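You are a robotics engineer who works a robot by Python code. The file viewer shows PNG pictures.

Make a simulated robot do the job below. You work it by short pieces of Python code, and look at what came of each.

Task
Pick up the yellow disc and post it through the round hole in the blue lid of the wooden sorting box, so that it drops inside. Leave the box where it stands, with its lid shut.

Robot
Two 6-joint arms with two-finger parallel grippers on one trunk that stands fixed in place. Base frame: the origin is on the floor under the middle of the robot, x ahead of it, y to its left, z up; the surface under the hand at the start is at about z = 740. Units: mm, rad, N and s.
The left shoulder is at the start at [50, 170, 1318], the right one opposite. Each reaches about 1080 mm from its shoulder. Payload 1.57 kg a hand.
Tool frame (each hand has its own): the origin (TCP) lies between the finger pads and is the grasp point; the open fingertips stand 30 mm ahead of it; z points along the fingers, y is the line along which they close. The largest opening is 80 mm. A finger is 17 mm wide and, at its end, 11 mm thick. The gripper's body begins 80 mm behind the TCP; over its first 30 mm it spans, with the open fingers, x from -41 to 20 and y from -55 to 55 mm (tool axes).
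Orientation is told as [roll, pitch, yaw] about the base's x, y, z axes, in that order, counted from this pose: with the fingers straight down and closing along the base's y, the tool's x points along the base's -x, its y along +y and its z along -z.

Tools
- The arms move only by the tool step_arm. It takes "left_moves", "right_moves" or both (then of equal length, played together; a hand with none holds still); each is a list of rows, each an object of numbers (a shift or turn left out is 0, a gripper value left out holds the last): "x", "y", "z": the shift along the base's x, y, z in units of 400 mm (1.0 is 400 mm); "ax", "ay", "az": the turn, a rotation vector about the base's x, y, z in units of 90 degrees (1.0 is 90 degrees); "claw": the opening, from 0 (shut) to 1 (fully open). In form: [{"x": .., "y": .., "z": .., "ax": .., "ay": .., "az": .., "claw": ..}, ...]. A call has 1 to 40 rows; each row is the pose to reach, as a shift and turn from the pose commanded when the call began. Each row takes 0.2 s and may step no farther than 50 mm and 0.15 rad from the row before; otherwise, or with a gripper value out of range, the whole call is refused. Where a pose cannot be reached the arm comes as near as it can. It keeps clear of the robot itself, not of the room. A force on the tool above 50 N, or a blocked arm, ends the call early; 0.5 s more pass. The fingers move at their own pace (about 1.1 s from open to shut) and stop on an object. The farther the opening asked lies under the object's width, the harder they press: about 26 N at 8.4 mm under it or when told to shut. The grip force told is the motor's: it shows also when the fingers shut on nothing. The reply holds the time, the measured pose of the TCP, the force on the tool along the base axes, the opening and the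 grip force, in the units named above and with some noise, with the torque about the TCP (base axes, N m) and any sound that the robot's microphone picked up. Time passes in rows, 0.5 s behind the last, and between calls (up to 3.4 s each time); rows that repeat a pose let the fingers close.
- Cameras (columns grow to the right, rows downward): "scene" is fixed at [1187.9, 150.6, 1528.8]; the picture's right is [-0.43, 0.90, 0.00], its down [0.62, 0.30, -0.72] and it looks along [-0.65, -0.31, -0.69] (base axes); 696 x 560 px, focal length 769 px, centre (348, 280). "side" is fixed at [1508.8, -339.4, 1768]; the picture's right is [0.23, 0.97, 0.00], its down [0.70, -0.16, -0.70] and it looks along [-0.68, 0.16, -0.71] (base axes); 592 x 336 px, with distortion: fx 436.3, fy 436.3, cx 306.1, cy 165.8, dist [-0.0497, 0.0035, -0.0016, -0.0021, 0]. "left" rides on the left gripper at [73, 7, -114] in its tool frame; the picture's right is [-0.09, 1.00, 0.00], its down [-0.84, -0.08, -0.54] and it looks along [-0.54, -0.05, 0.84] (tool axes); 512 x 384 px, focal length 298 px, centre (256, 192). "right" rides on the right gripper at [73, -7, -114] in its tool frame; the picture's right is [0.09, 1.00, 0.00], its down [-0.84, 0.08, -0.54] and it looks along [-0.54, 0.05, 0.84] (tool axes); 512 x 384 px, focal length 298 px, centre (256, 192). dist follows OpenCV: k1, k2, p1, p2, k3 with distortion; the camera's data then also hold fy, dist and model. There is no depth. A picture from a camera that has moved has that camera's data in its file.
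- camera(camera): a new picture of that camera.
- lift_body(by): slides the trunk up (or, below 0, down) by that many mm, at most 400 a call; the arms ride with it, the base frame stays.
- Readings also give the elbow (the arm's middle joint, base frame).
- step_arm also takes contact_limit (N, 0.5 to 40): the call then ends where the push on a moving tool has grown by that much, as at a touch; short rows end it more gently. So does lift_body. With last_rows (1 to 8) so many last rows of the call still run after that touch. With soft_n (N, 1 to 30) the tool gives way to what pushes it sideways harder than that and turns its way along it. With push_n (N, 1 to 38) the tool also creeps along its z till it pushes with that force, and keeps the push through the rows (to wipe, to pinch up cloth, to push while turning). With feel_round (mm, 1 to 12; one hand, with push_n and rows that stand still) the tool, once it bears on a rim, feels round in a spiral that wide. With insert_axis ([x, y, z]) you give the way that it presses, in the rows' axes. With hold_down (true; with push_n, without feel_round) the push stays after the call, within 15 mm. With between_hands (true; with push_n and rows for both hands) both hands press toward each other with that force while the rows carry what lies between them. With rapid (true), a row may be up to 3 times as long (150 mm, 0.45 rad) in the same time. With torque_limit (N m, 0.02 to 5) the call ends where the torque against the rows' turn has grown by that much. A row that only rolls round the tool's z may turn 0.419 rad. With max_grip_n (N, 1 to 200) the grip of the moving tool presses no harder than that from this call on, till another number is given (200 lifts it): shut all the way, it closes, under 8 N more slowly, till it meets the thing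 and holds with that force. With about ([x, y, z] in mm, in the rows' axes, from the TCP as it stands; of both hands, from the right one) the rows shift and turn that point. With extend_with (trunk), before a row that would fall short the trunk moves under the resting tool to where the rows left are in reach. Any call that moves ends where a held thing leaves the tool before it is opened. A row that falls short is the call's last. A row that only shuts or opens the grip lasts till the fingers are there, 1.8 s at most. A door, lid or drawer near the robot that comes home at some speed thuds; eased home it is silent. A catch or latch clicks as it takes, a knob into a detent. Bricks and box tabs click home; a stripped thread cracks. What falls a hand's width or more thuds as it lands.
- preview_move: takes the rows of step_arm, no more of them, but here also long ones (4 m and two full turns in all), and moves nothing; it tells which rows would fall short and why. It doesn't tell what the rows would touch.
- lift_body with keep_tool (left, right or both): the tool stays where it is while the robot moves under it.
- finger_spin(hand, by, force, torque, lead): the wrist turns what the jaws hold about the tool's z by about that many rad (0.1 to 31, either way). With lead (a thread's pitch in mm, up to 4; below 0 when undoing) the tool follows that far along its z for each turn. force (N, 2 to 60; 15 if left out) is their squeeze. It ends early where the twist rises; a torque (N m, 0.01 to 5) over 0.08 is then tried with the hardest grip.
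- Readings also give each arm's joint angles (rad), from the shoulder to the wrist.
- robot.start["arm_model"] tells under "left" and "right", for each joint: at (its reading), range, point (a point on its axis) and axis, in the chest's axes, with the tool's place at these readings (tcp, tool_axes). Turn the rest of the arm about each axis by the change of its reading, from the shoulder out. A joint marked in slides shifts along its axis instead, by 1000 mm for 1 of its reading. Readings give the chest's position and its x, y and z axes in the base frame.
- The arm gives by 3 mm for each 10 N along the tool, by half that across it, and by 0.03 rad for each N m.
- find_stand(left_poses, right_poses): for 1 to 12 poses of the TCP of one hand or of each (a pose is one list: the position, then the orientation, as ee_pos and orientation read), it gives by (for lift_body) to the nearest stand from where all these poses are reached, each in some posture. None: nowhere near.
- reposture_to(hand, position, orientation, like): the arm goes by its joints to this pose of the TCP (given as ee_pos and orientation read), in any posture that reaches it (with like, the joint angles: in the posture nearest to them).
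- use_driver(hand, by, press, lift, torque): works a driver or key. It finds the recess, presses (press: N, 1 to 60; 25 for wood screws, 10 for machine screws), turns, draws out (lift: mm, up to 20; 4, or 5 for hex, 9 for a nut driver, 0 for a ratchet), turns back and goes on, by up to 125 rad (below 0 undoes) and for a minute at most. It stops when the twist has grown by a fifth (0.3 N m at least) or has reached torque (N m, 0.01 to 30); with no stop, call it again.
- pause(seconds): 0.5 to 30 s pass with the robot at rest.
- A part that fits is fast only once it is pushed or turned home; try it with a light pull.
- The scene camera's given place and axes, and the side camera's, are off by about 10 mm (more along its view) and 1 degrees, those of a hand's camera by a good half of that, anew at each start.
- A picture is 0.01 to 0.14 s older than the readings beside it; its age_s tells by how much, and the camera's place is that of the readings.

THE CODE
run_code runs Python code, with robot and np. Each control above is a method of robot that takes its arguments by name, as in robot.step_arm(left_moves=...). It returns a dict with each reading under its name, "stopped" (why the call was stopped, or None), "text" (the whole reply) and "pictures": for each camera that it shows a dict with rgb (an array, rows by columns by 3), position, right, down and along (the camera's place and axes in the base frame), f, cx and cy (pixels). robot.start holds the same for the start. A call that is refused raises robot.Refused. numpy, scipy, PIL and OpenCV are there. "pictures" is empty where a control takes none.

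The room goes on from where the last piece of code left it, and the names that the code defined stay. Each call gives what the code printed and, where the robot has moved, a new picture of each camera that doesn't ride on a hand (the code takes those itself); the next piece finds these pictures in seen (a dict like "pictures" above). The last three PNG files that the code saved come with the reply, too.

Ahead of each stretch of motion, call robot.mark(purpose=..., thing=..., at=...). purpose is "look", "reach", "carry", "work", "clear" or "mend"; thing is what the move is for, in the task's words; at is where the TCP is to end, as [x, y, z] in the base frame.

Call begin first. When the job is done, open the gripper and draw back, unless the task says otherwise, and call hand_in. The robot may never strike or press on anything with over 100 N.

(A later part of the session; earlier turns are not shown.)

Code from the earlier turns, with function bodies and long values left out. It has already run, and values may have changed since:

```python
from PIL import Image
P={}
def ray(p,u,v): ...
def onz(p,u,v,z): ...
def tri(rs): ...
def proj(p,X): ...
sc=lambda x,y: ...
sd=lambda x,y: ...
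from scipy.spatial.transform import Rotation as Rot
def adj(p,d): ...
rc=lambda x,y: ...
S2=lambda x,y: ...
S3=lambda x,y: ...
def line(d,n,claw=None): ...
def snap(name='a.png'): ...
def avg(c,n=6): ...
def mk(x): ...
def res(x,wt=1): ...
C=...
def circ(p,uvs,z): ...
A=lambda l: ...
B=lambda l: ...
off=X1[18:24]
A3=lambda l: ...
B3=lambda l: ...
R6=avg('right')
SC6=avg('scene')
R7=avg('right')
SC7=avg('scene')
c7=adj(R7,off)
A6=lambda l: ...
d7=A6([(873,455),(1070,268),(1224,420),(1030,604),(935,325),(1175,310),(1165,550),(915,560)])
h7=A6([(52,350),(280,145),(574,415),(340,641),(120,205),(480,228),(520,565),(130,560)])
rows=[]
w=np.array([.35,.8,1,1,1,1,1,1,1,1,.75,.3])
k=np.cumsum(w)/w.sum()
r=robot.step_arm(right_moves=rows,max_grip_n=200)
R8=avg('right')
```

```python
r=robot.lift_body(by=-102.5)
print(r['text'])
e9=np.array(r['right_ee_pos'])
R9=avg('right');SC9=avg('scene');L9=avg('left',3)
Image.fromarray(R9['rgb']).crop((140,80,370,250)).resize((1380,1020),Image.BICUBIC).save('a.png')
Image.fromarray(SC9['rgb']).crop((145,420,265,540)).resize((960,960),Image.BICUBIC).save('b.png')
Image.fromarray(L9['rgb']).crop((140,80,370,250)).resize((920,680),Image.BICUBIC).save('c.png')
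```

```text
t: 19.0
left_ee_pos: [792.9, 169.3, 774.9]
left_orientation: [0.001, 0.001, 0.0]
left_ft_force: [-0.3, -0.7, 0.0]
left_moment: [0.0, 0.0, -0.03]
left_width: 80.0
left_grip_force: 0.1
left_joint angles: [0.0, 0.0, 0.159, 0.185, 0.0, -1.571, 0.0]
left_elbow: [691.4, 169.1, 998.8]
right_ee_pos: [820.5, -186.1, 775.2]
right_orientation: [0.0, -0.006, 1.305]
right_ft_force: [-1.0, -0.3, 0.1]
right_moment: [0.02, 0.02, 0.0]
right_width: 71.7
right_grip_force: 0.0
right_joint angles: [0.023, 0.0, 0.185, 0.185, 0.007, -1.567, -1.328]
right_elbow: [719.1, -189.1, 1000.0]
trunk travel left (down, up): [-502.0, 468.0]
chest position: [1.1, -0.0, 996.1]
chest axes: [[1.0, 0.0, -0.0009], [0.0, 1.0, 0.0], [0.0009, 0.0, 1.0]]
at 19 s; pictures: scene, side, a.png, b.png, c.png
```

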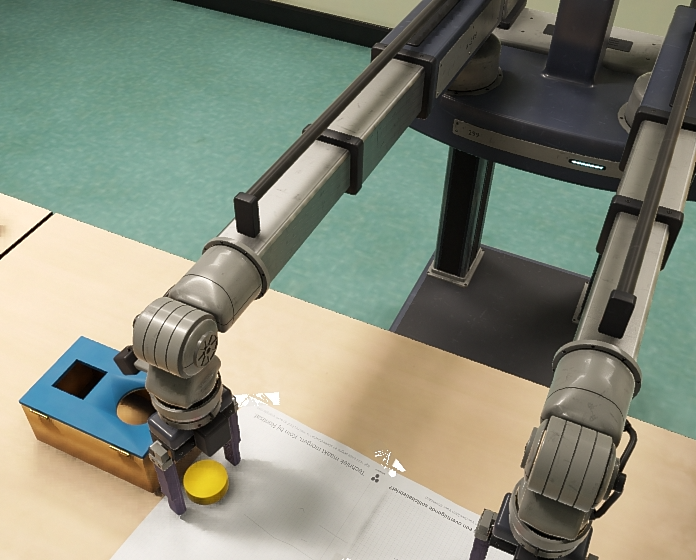

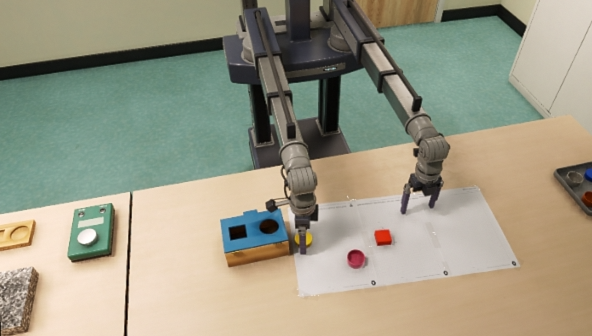

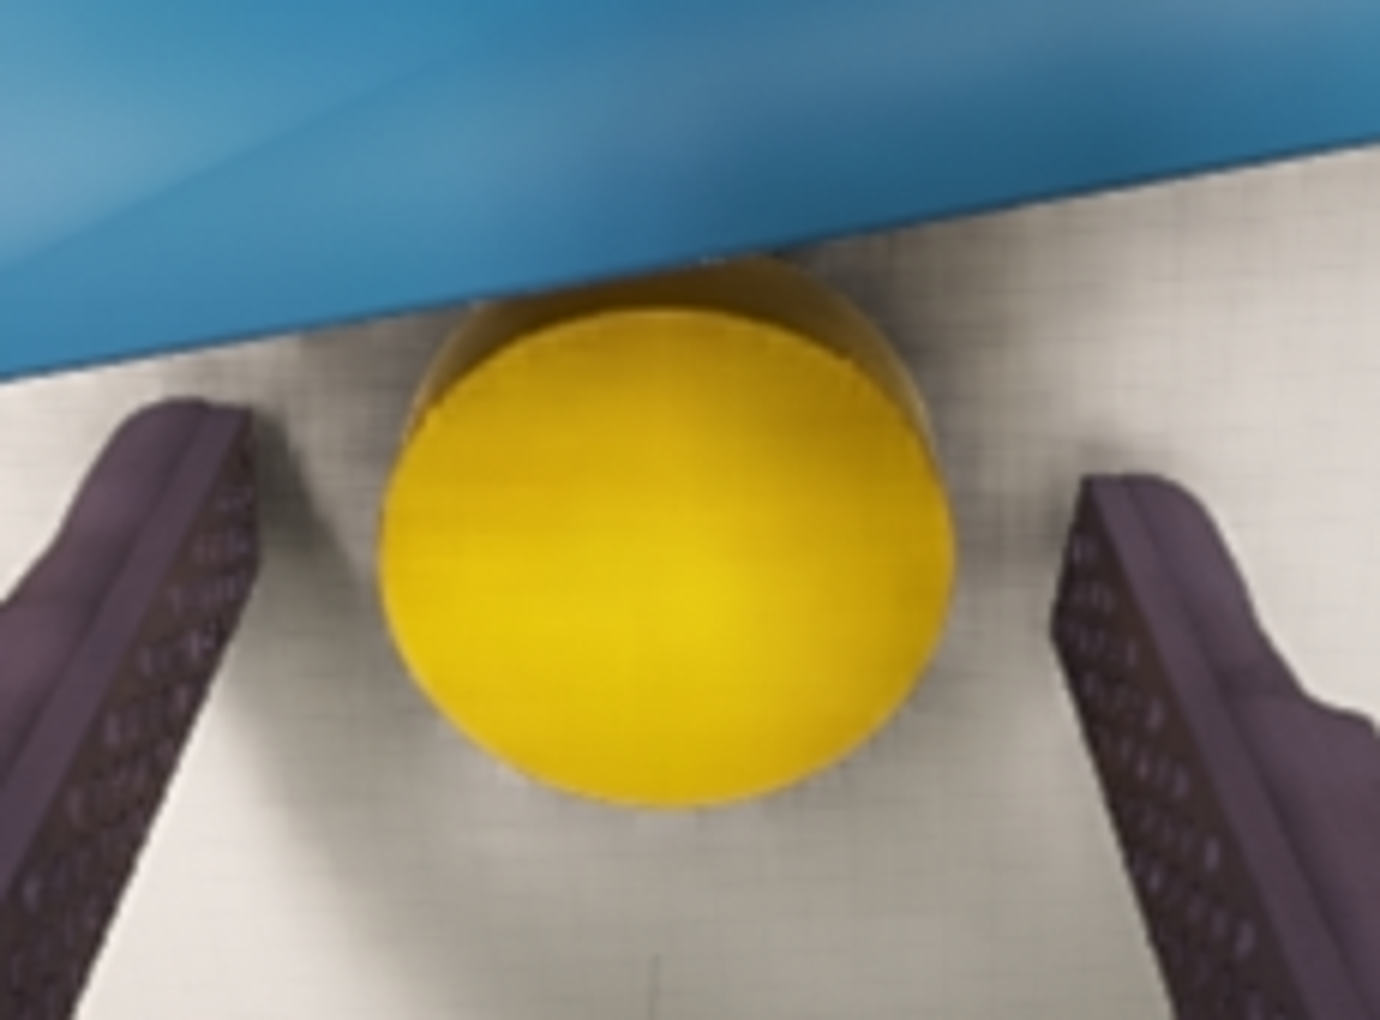

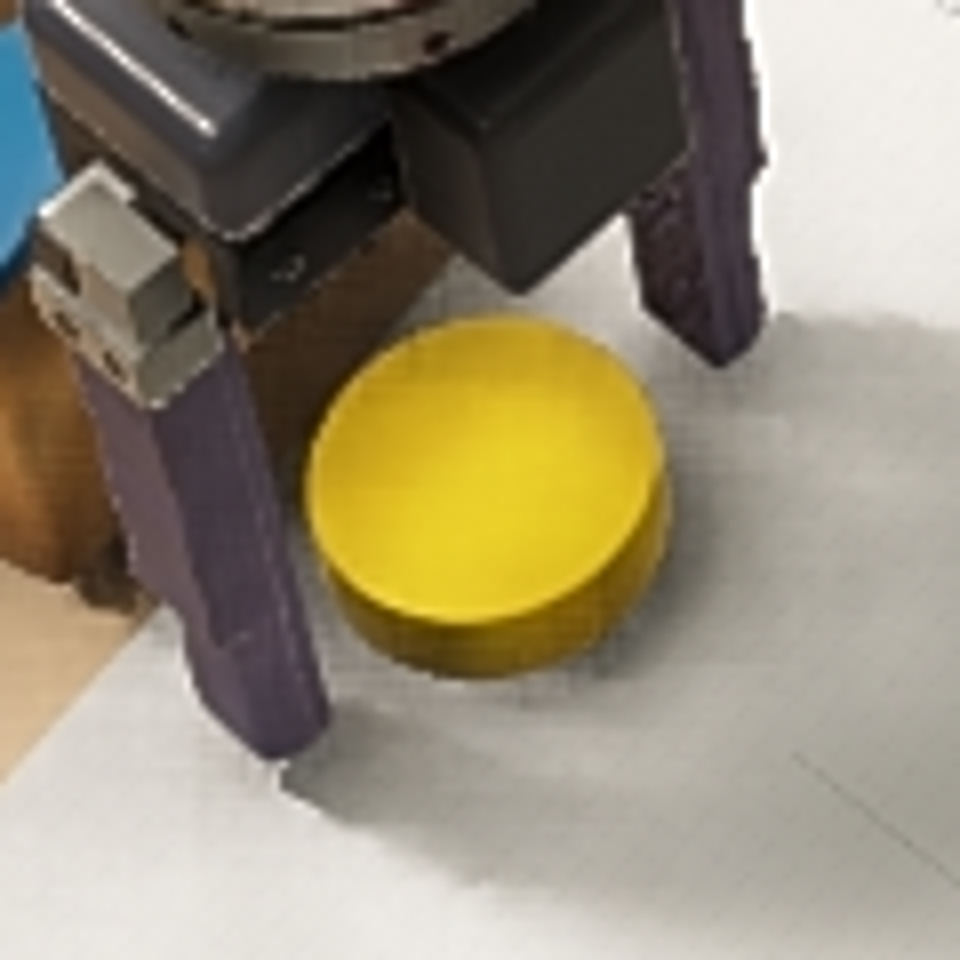

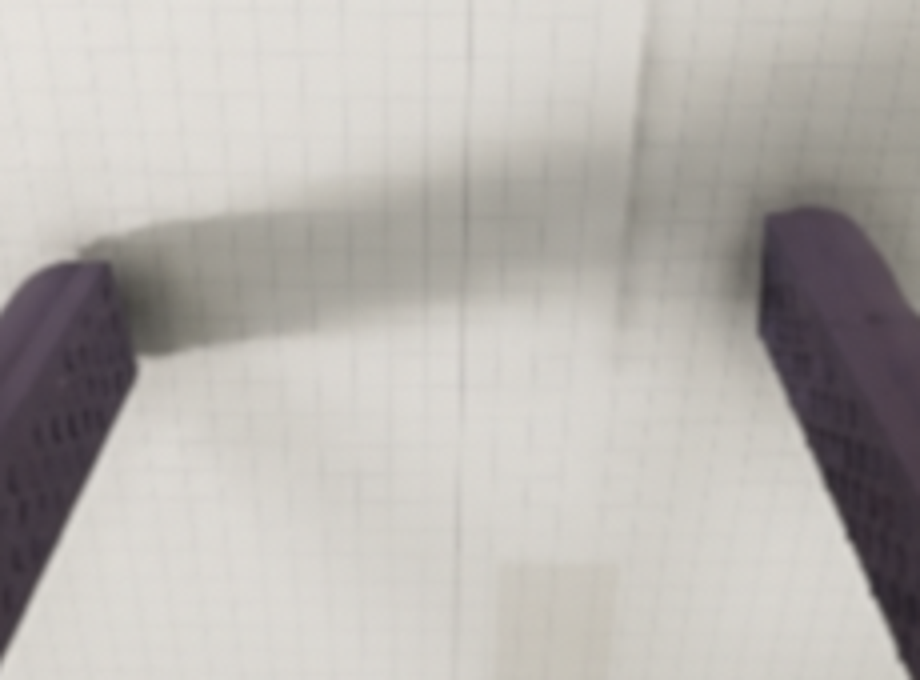

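```python
r=robot.step_arm(right_moves=[{'claw':0.0}])
print({k:r[k] for k in('right_ee_pos','right_ft_force','right_width','right_grip_force','stopped')})
if 44<r['right_width']<51 and r['right_grip_force']>15:
    robot.mark(purpose='carry',thing='yellow disc',at=[800,-276.7,848])
    r=robot.lift_body(by=92)
    print(r['text'])
e10=np.array(r['right_ee_pos'])
R10=avg('right',3);SC10=avg('scene',3)
Image.fromarray(R10['rgb']).crop((140,80,370,250)).resize((1380,1020),Image.BICUBIC).save('a.png')
Image.fromarray(SC10['rgb']).crop((135,380,255,500)).resize((960,960),Image.BICUBIC).save('b.png')
```

```text
{'right_ee_pos': [820.5, -186.3, 775.6], 'right_ft_force': [-0.2, 0.2, 0.6], 'right_width': 48.1, 'right_grip_force': 25.6, 'stopped': None}
t: 22.1
left_ee_pos: [793.1, 169.8, 867.4]
left_orientation: [0.001, 0.001, 0.0]
left_ft_force: [0.4, -0.6, -0.7]
left_moment: [-0.02, -0.04, -0.02]
left_width: 80.0
left_grip_force: 0.2
left_joint angles: [0.0, 0.0, 0.159, 0.185, 0.0, -1.571, 0.0]
left_elbow: [694.2, 170.3, 1088.9]
right_ee_pos: [819.2, -186.2, 867.6]
right_orientation: [0.0, -0.007, 1.304]
right_ft_force: [-0.1, 0.3, 0.9]
right_moment: [0.03, -0.02, -0.03]
right_width: 48.1
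right_grip_force: 26.1
right_joint angles: [0.023, 0.0, 0.185, 0.185, 0.007, -1.571, -1.328]
right_elbow: [718.5, -187.5, 1089.7]
trunk travel left (down, up): [-594.0, 376.0]
chest position: [1.8, 0.9, 1087.6]
chest axes: [[1.0, 0.0, -0.0011], [0.0, 1.0, 0.0], [0.0011, 0.0, 1.0]]
at 22 s; pictures: scene, side, a.png, b.png
```

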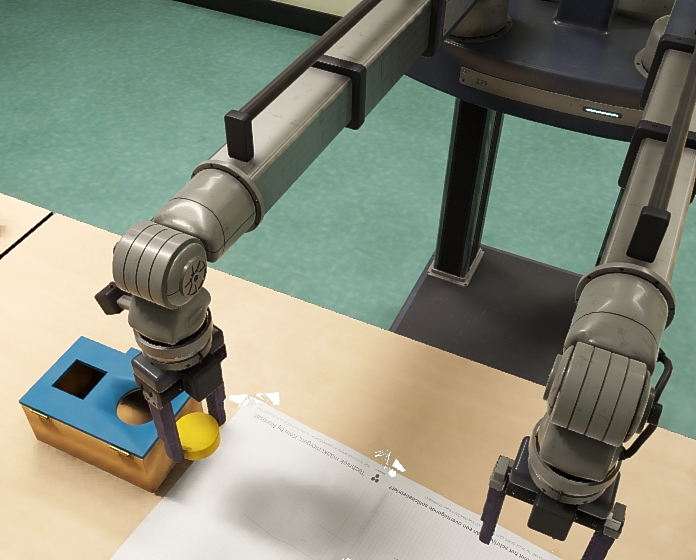

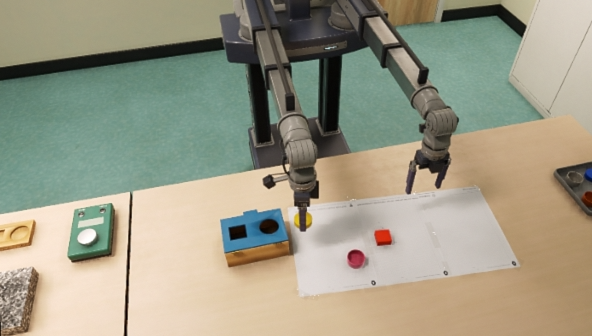

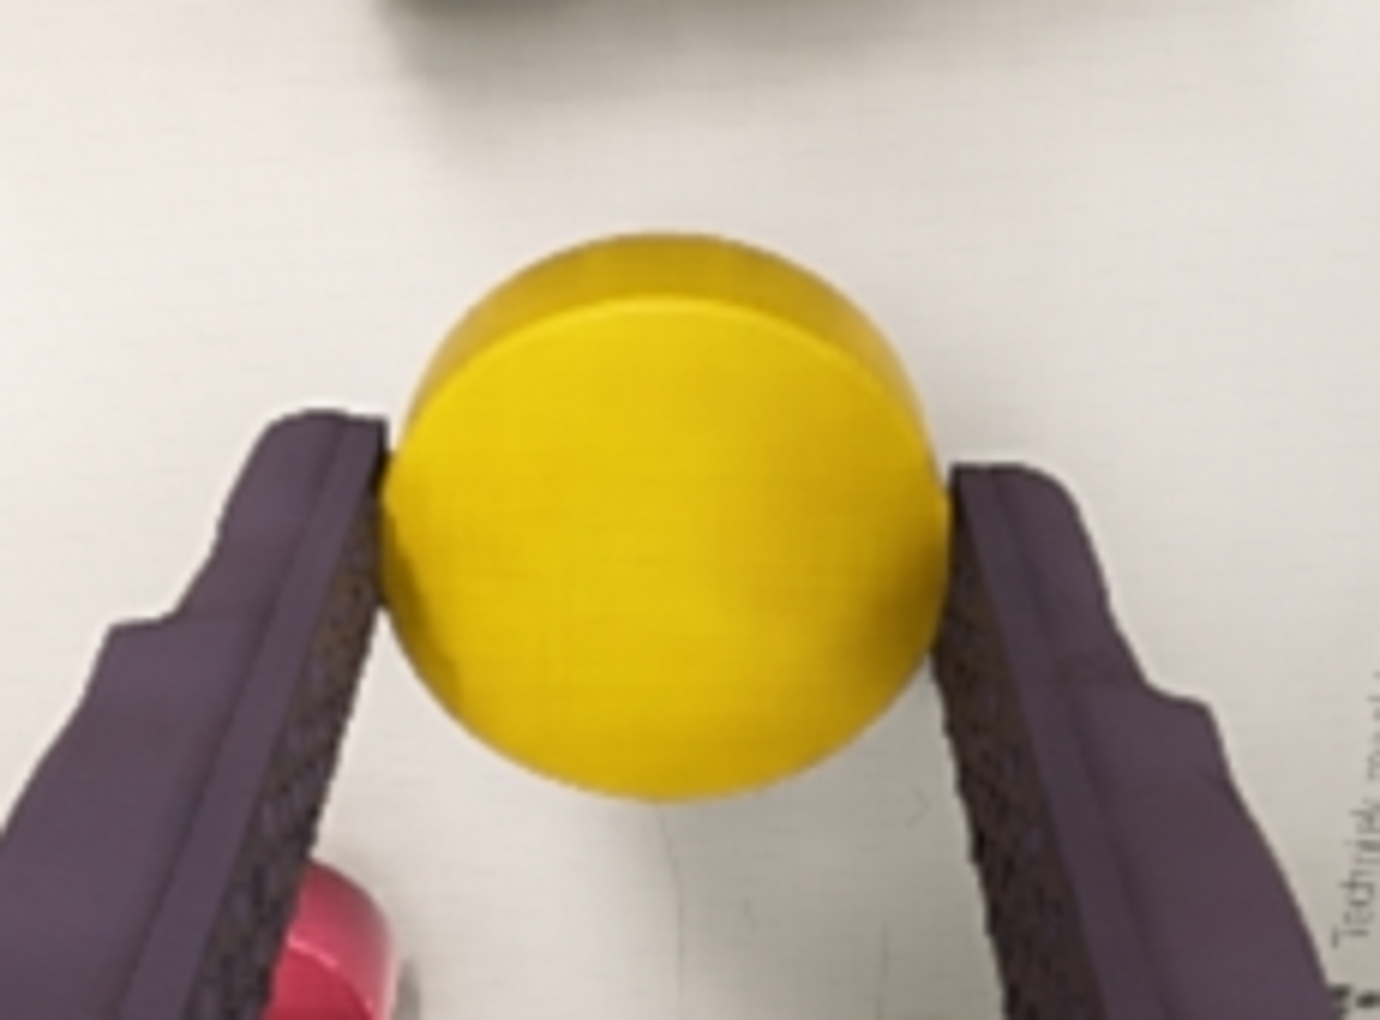

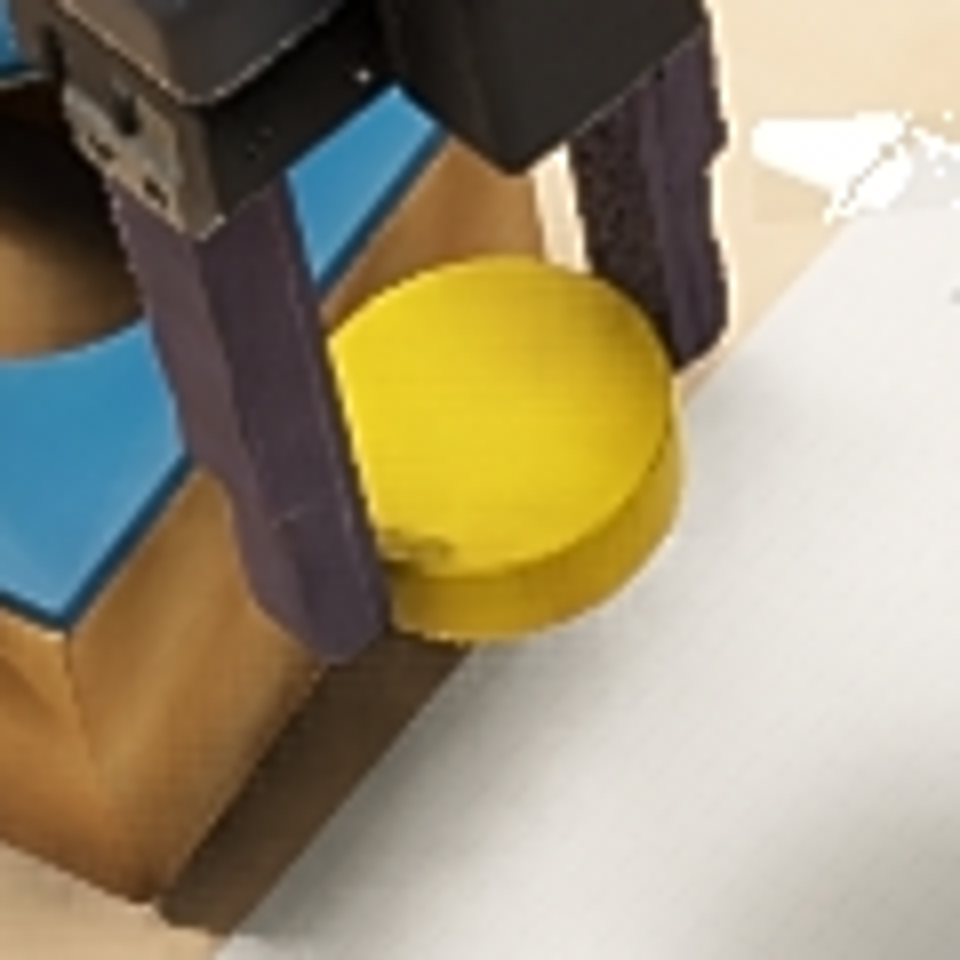

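```python
r=robot.step_arm(right_moves=line([-19.6,-90.0],8))
print(r['text'])
e11=np.array(r['right_ee_pos']);o11=np.array(r['right_orientation'])
R11=avg('right',4);SC11=avg('scene',4);SD11=avg('side',4)
Image.fromarray(R11['rgb']).crop((140,80,370,250)).resize((1380,1020),Image.BICUBIC).save('a.png')
Image.fromarray(SC11['rgb']).crop((80,335,200,455)).resize((1200,1200),Image.BICUBIC).save('b.png')
Image.fromarray(R11['rgb']).resize((1536,1152),Image.BICUBIC).save('c.png')
```

```text
t: 24.0
left_ee_pos: [792.9, 169.7, 867.6]
left_orientation: [0.001, 0.001, 0.0]
left_ft_force: [-1.2, 0.7, -0.8]
left_moment: [0.02, -0.03, -0.01]
left_width: 80.0
left_grip_force: 0.0
left_joint angles: [0.0, 0.0, 0.159, 0.185, 0.0, -1.571, 0.0]
left_elbow: [694.2, 170.3, 1088.9]
right_ee_pos: [799.3, -275.9, 866.6]
right_orientation: [0.0, -0.007, 1.304]
right_ft_force: [0.3, 0.3, 0.4]
right_moment: [0.02, -0.02, 0.01]
right_width: 48.1
right_grip_force: 26.0
right_joint angles: [0.143, 0.0, 0.178, 0.178, 0.007, -1.571, -1.449]
right_elbow: [699.8, -262.0, 1088.7]
right joints allow a turn about the tool's z of: [4.363, -1.571]
trunk travel left (down, up): [-594.0, 376.0]
chest position: [1.6, 0.7, 1087.6]
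chest axes: [[1.0, 0.0, -0.0009], [0.0, 1.0, 0.0002], [0.0009, -0.0002, 1.0]]
at 24 s; pictures: scene, side, a.png, b.png, c.png
```

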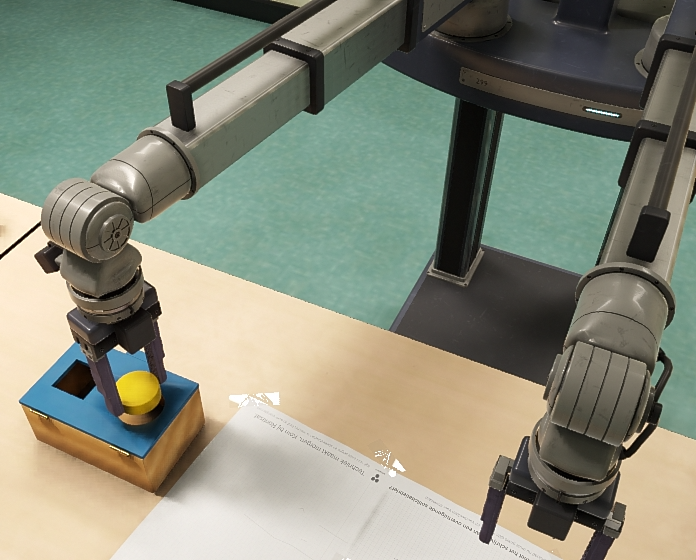

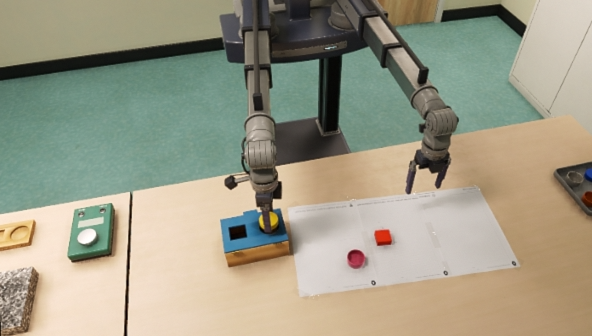

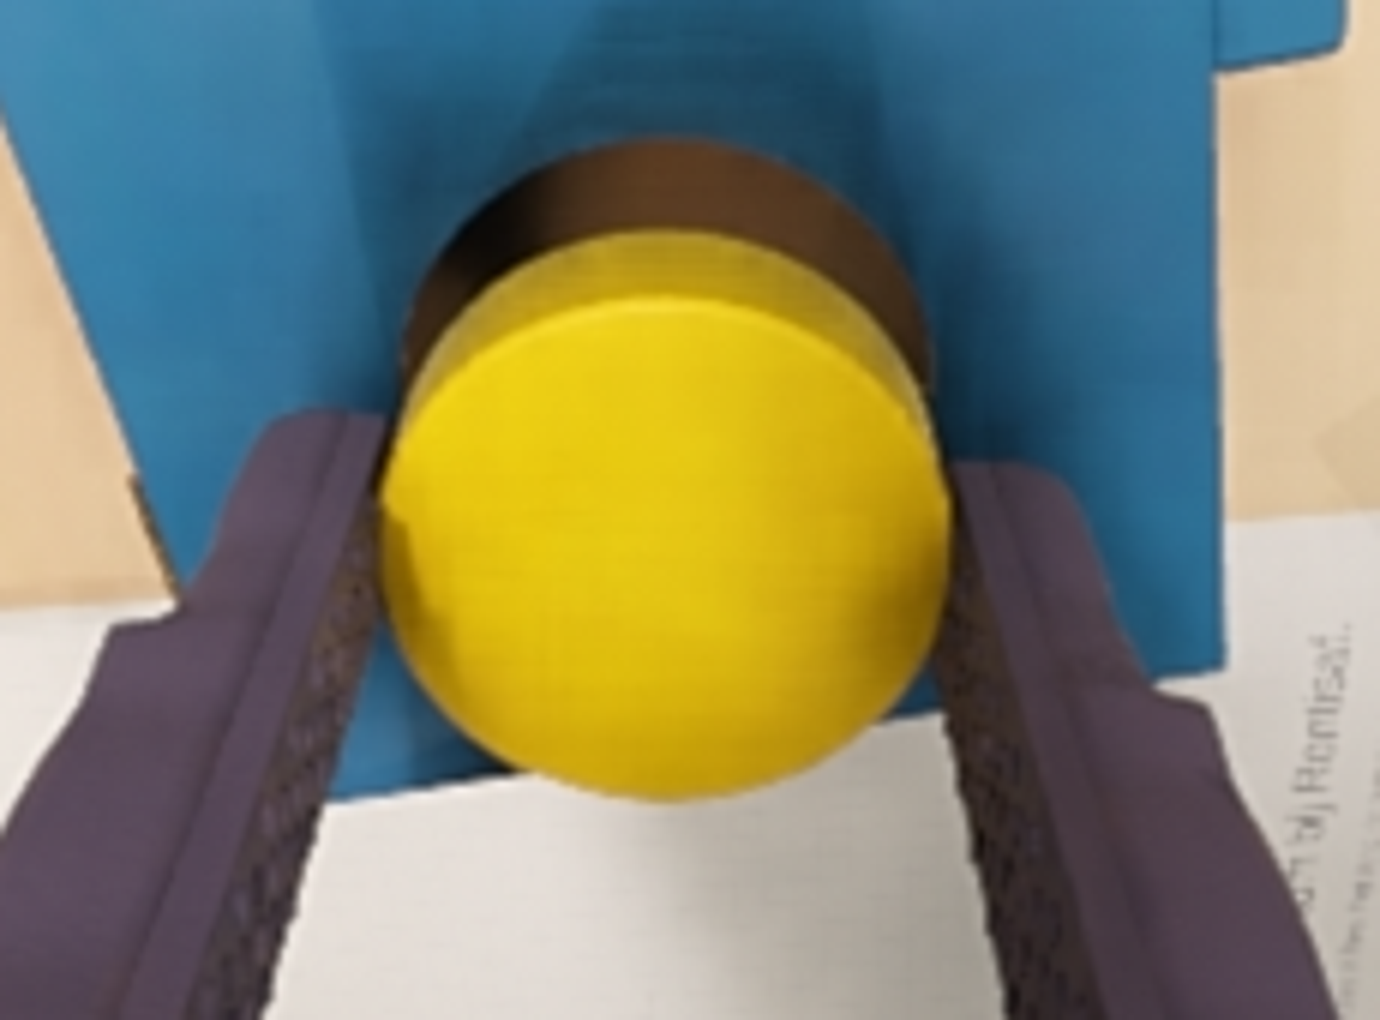

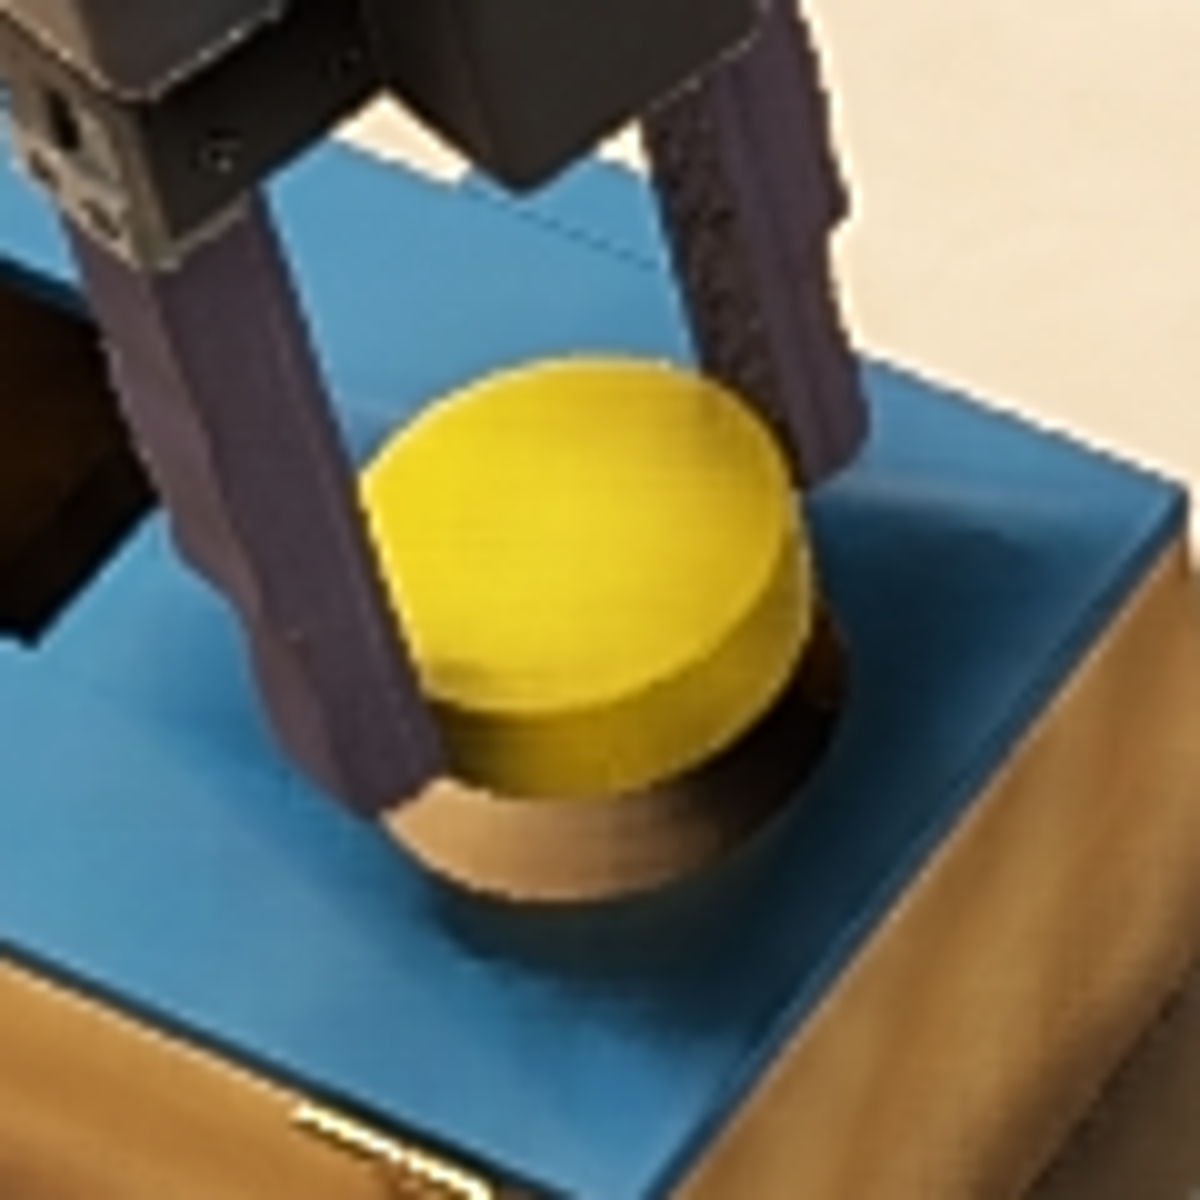

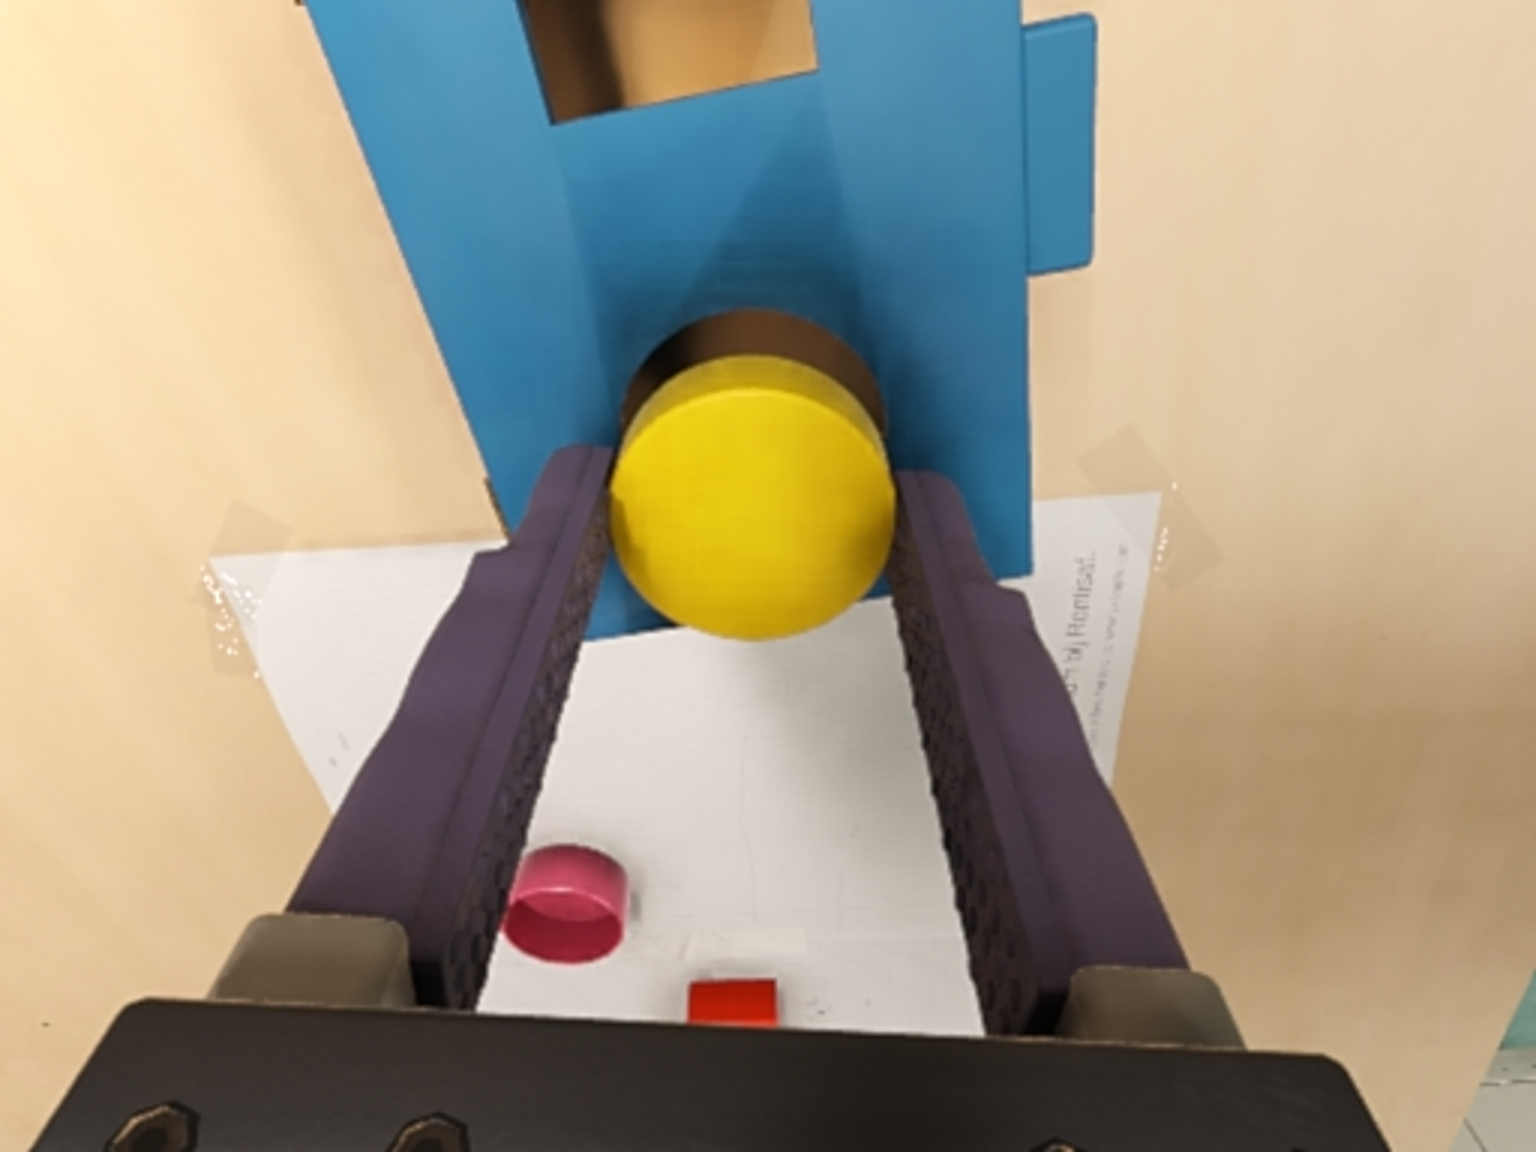

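```python
Rz=Rot.from_euler('z',1.305).as_matrix()
c11=adj(R11,np.r_[Rz@off[:3],Rz@off[3:]])
hh=A3([(668,136),(403,355),(935,378),(450,247),(540,168),(800,170),(890,262)])
db=A3([(668,229),(520,268),(430,370),(810,275),(905,380)])
dtp=A3([(668,294),(381,540),(951,550),(668,802),(480,358),(850,360),(470,732),(870,725)])
B11=lambda l:[(80+x/10,335+y/10) for x,y in l]
sh=B11([(380,817),(460,882),(560,902),(690,873),(800,785),(850,680)])
sb=B11([(450,775),(560,799),(680,770),(770,700),(812,600)])
stp=B11([(365,475),(470,385),(610,355),(740,402),(792,510),(720,645),(530,716),(430,697)])
for z in (816.5,818):print('hole',z,circ(c11,hh,z),circ(C['scene'],sh+[sc(580,455),sc(730,334),sc(620,375)],z))
for z in (832,834):print('bottom',z,circ(c11,db,z),circ(C['scene'],sb,z))
for z in (847,849):print('top',z,circ(c11,dtp,z),circ(C['scene'],stp,z))
```

```text
hole 816.5 (array([ 799.1 , -279.86,   26.35]), 0.2746003392050259) (array([ 797.88, -277.21,   26.49]), 0.41467759827108724)
hole 818 (array([ 798.96, -280.53,   26.1 ]), 0.2720274031861681) (array([ 798.68, -276.33,   26.43]), 0.4137307265376976)
bottom 832 (array([ 799.34, -279.45,   23.52]), 0.14002700432293697) (array([ 797.25, -275.88,   23.87]), 0.04568553837635491)
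bottom 834 (array([ 799.14, -280.43,   23.2 ]), 0.1381226100802647) (array([ 798.34, -274.68,   23.8 ]), 0.04555391559401707)
top 847 (array([ 799.39, -278.06,   24.49]), 0.18761126617370458) (array([ 796.8 , -277.01,   24.68]), 0.18586192529422638)
top 849 (array([ 799.16, -279.18,   24.12]), 0.18476239622412197) (array([ 797.93, -275.78,   24.61]), 0.18531250649528566)
at 24 s; pictures: none, as the robot has not moved
```

```python
robot.mark(purpose='carry',thing='yellow disc into the round hole',at=[799.5,-276,847])
r=robot.lift_body(by=-20,contact_limit=3)
print(r['text'])
R12=avg('right',3);SC12=avg('scene',3)
Image.fromarray(R12['rgb']).crop((140,80,370,250)).resize((1380,1020),Image.BICUBIC).save('a.png')
Image.fromarray(SC12['rgb']).crop((80,335,200,455)).resize((1200,1200),Image.BICUBIC).save('b.png')
```

```text
t: 26.0
left_ee_pos: [793.1, 169.7, 848.3]
left_orientation: [0.001, 0.001, 0.0]
left_ft_force: [-0.2, 0.2, -0.1]
left_moment: [0.01, -0.01, 0.02]
left_width: 80.0
left_grip_force: 0.2
left_joint angles: [0.0, 0.0, 0.159, 0.185, 0.0, -1.571, 0.0]
left_elbow: [690.9, 172.0, 1069.8]
right_ee_pos: [800.6, -276.4, 847.3]
right_orientation: [0.0, -0.007, 1.304]
right_ft_force: [0.7, -0.4, -1.7]
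right_moment: [0.01, 0.01, 0.0]
right_width: 48.1
right_grip_force: 26.1
right_joint angles: [0.143, 0.0, 0.178, 0.178, 0.007, -1.571, -1.449]
right_elbow: [698.3, -264.8, 1069.1]
trunk travel left (down, up): [-574.0, 396.0]
chest position: [1.3, 0.1, 1068.0]
chest axes: [[1.0, 0.0, -0.0009], [0.0, 1.0, 0.0002], [0.0009, -0.0002, 1.0]]
at 26 s; pictures: scene, side, a.png, b.png
```

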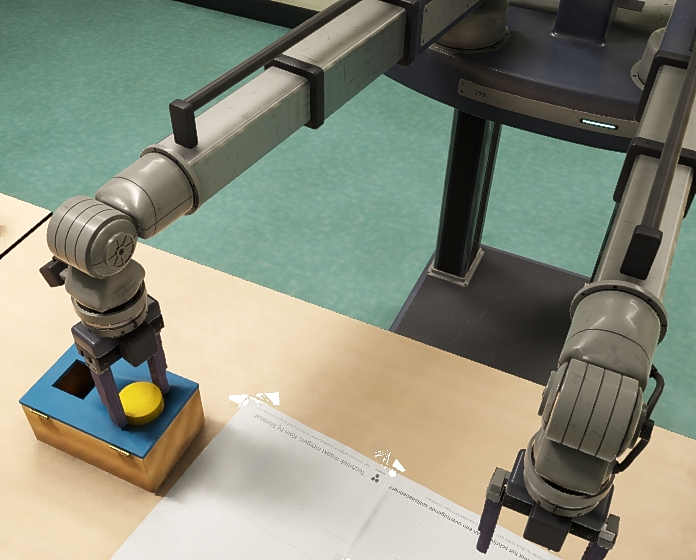

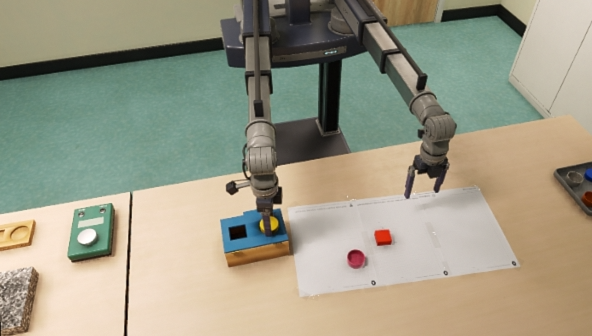

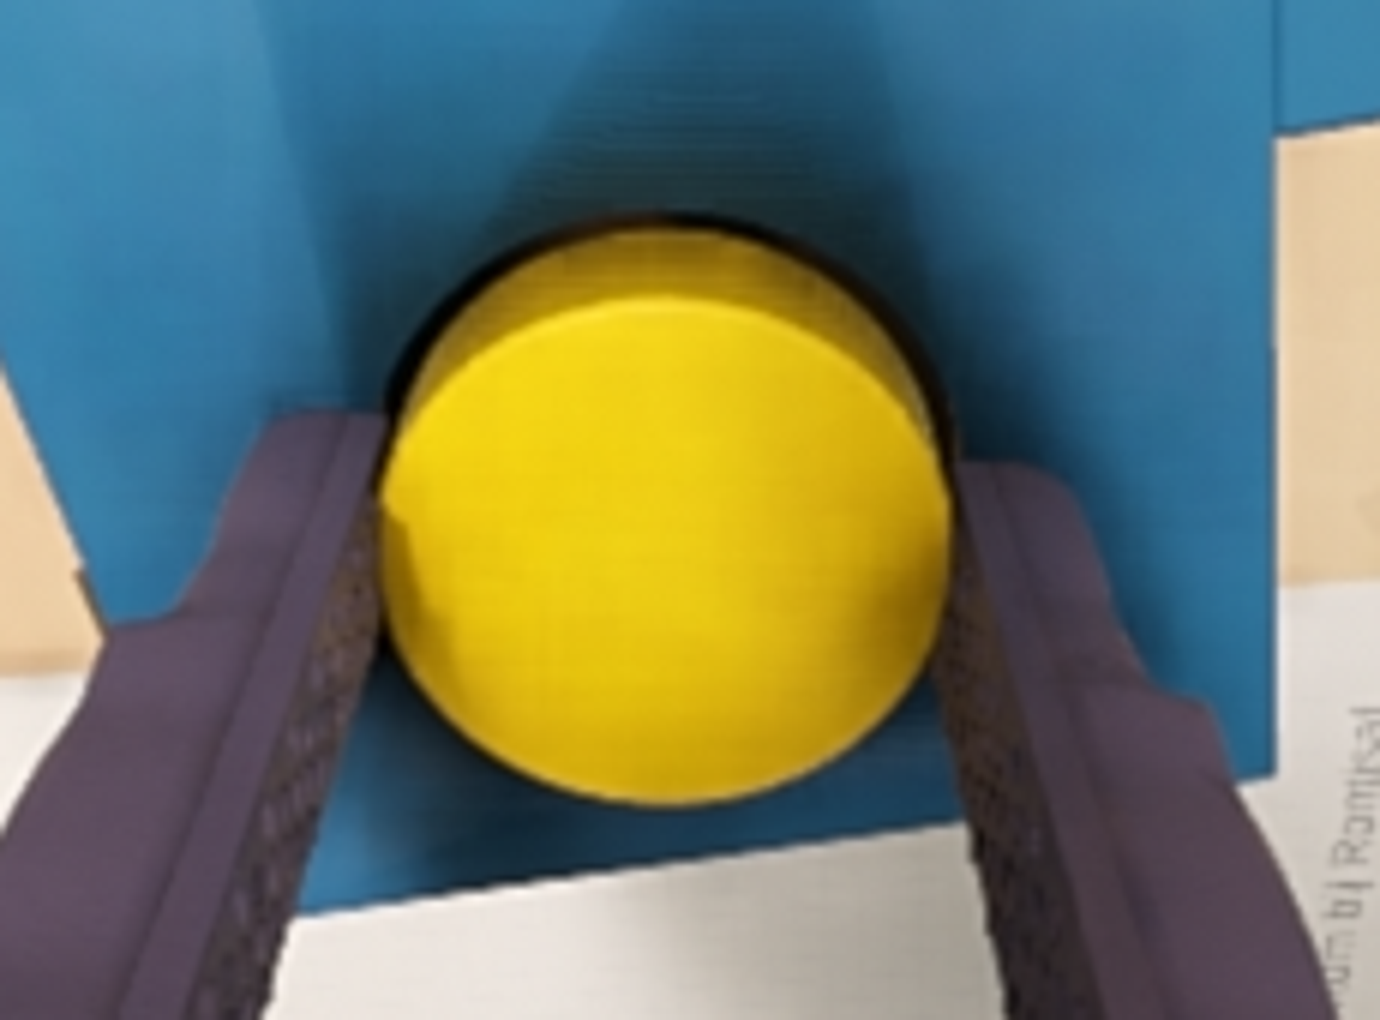

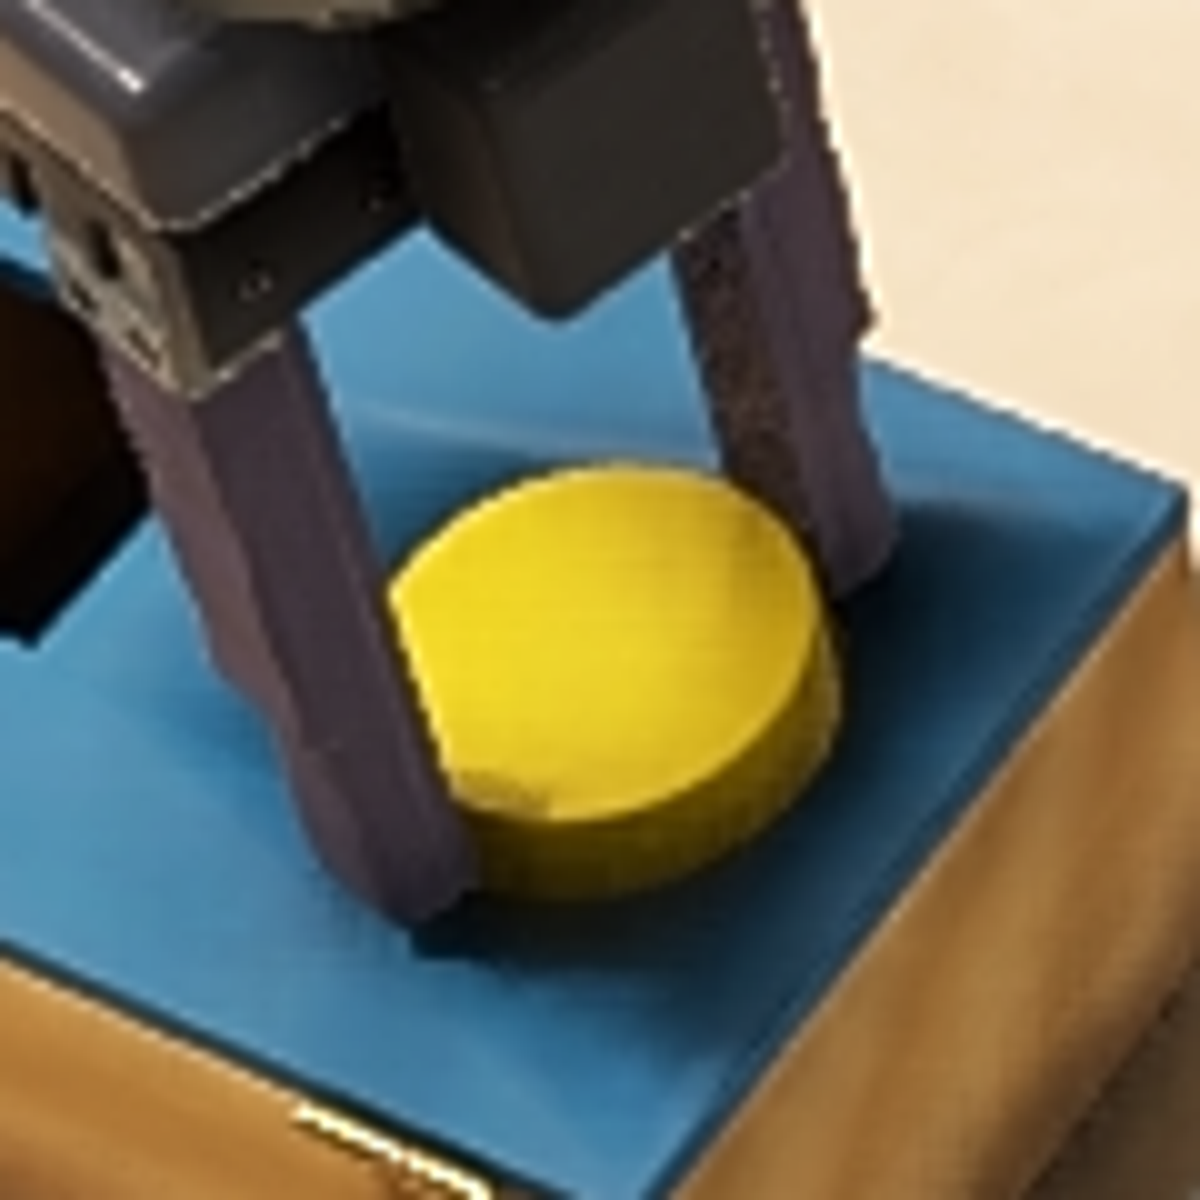

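```python
robot.mark(purpose='clear',thing='yellow disc',at=[800,-276.4,967])
r=robot.step_arm(right_moves=[{'claw':0.9}])
print(r['text'])
R13=avg('right',1)
Image.fromarray(R13['rgb']).crop((140,80,370,250)).resize((1380,1020),Image.BICUBIC).save('a.png')
```

```text
t: 26.8
left_ee_pos: [793.1, 169.9, 848.3]
left_orientation: [0.001, 0.001, 0.0]
left_ft_force: [0.8, 0.6, -0.4]
left_mean force: [-0.17, -0.35, -0.07]
left_moment: [-0.03, -0.02, 0.03]
left_width: 80.0
left_grip_force: 0.1
left_joint angles: [0.0, 0.0, 0.159, 0.185, 0.0, -1.571, 0.0]
left_elbow: [690.9, 172.0, 1069.8]
right_ee_pos: [800.8, -276.2, 847.4]
right_orientation: [0.004, -0.006, 1.306]
right_ft_force: [-0.7, -0.5, -0.1]
right_mean force: [-0.16, 0.2, -0.1]
right_moment: [-0.01, 0.01, -0.01]
right_width: 71.9
right_grip_force: 0.1
right_joint angles: [0.141, 0.0, 0.178, 0.178, 0.007, -1.573, -1.449]
right_elbow: [699.7, -262.2, 1069.3]
right joints allow a turn about the tool's z of: [4.363, -1.571]
trunk travel left (down, up): [-574.0, 396.0]
chest position: [1.3, 0.1, 1068.1]
chest axes: [[1.0, 0.0, -0.001], [0.0, 1.0, 0.0002], [0.001, -0.0002, 1.0]]
at 27 s; pictures: scene, side, a.png
```

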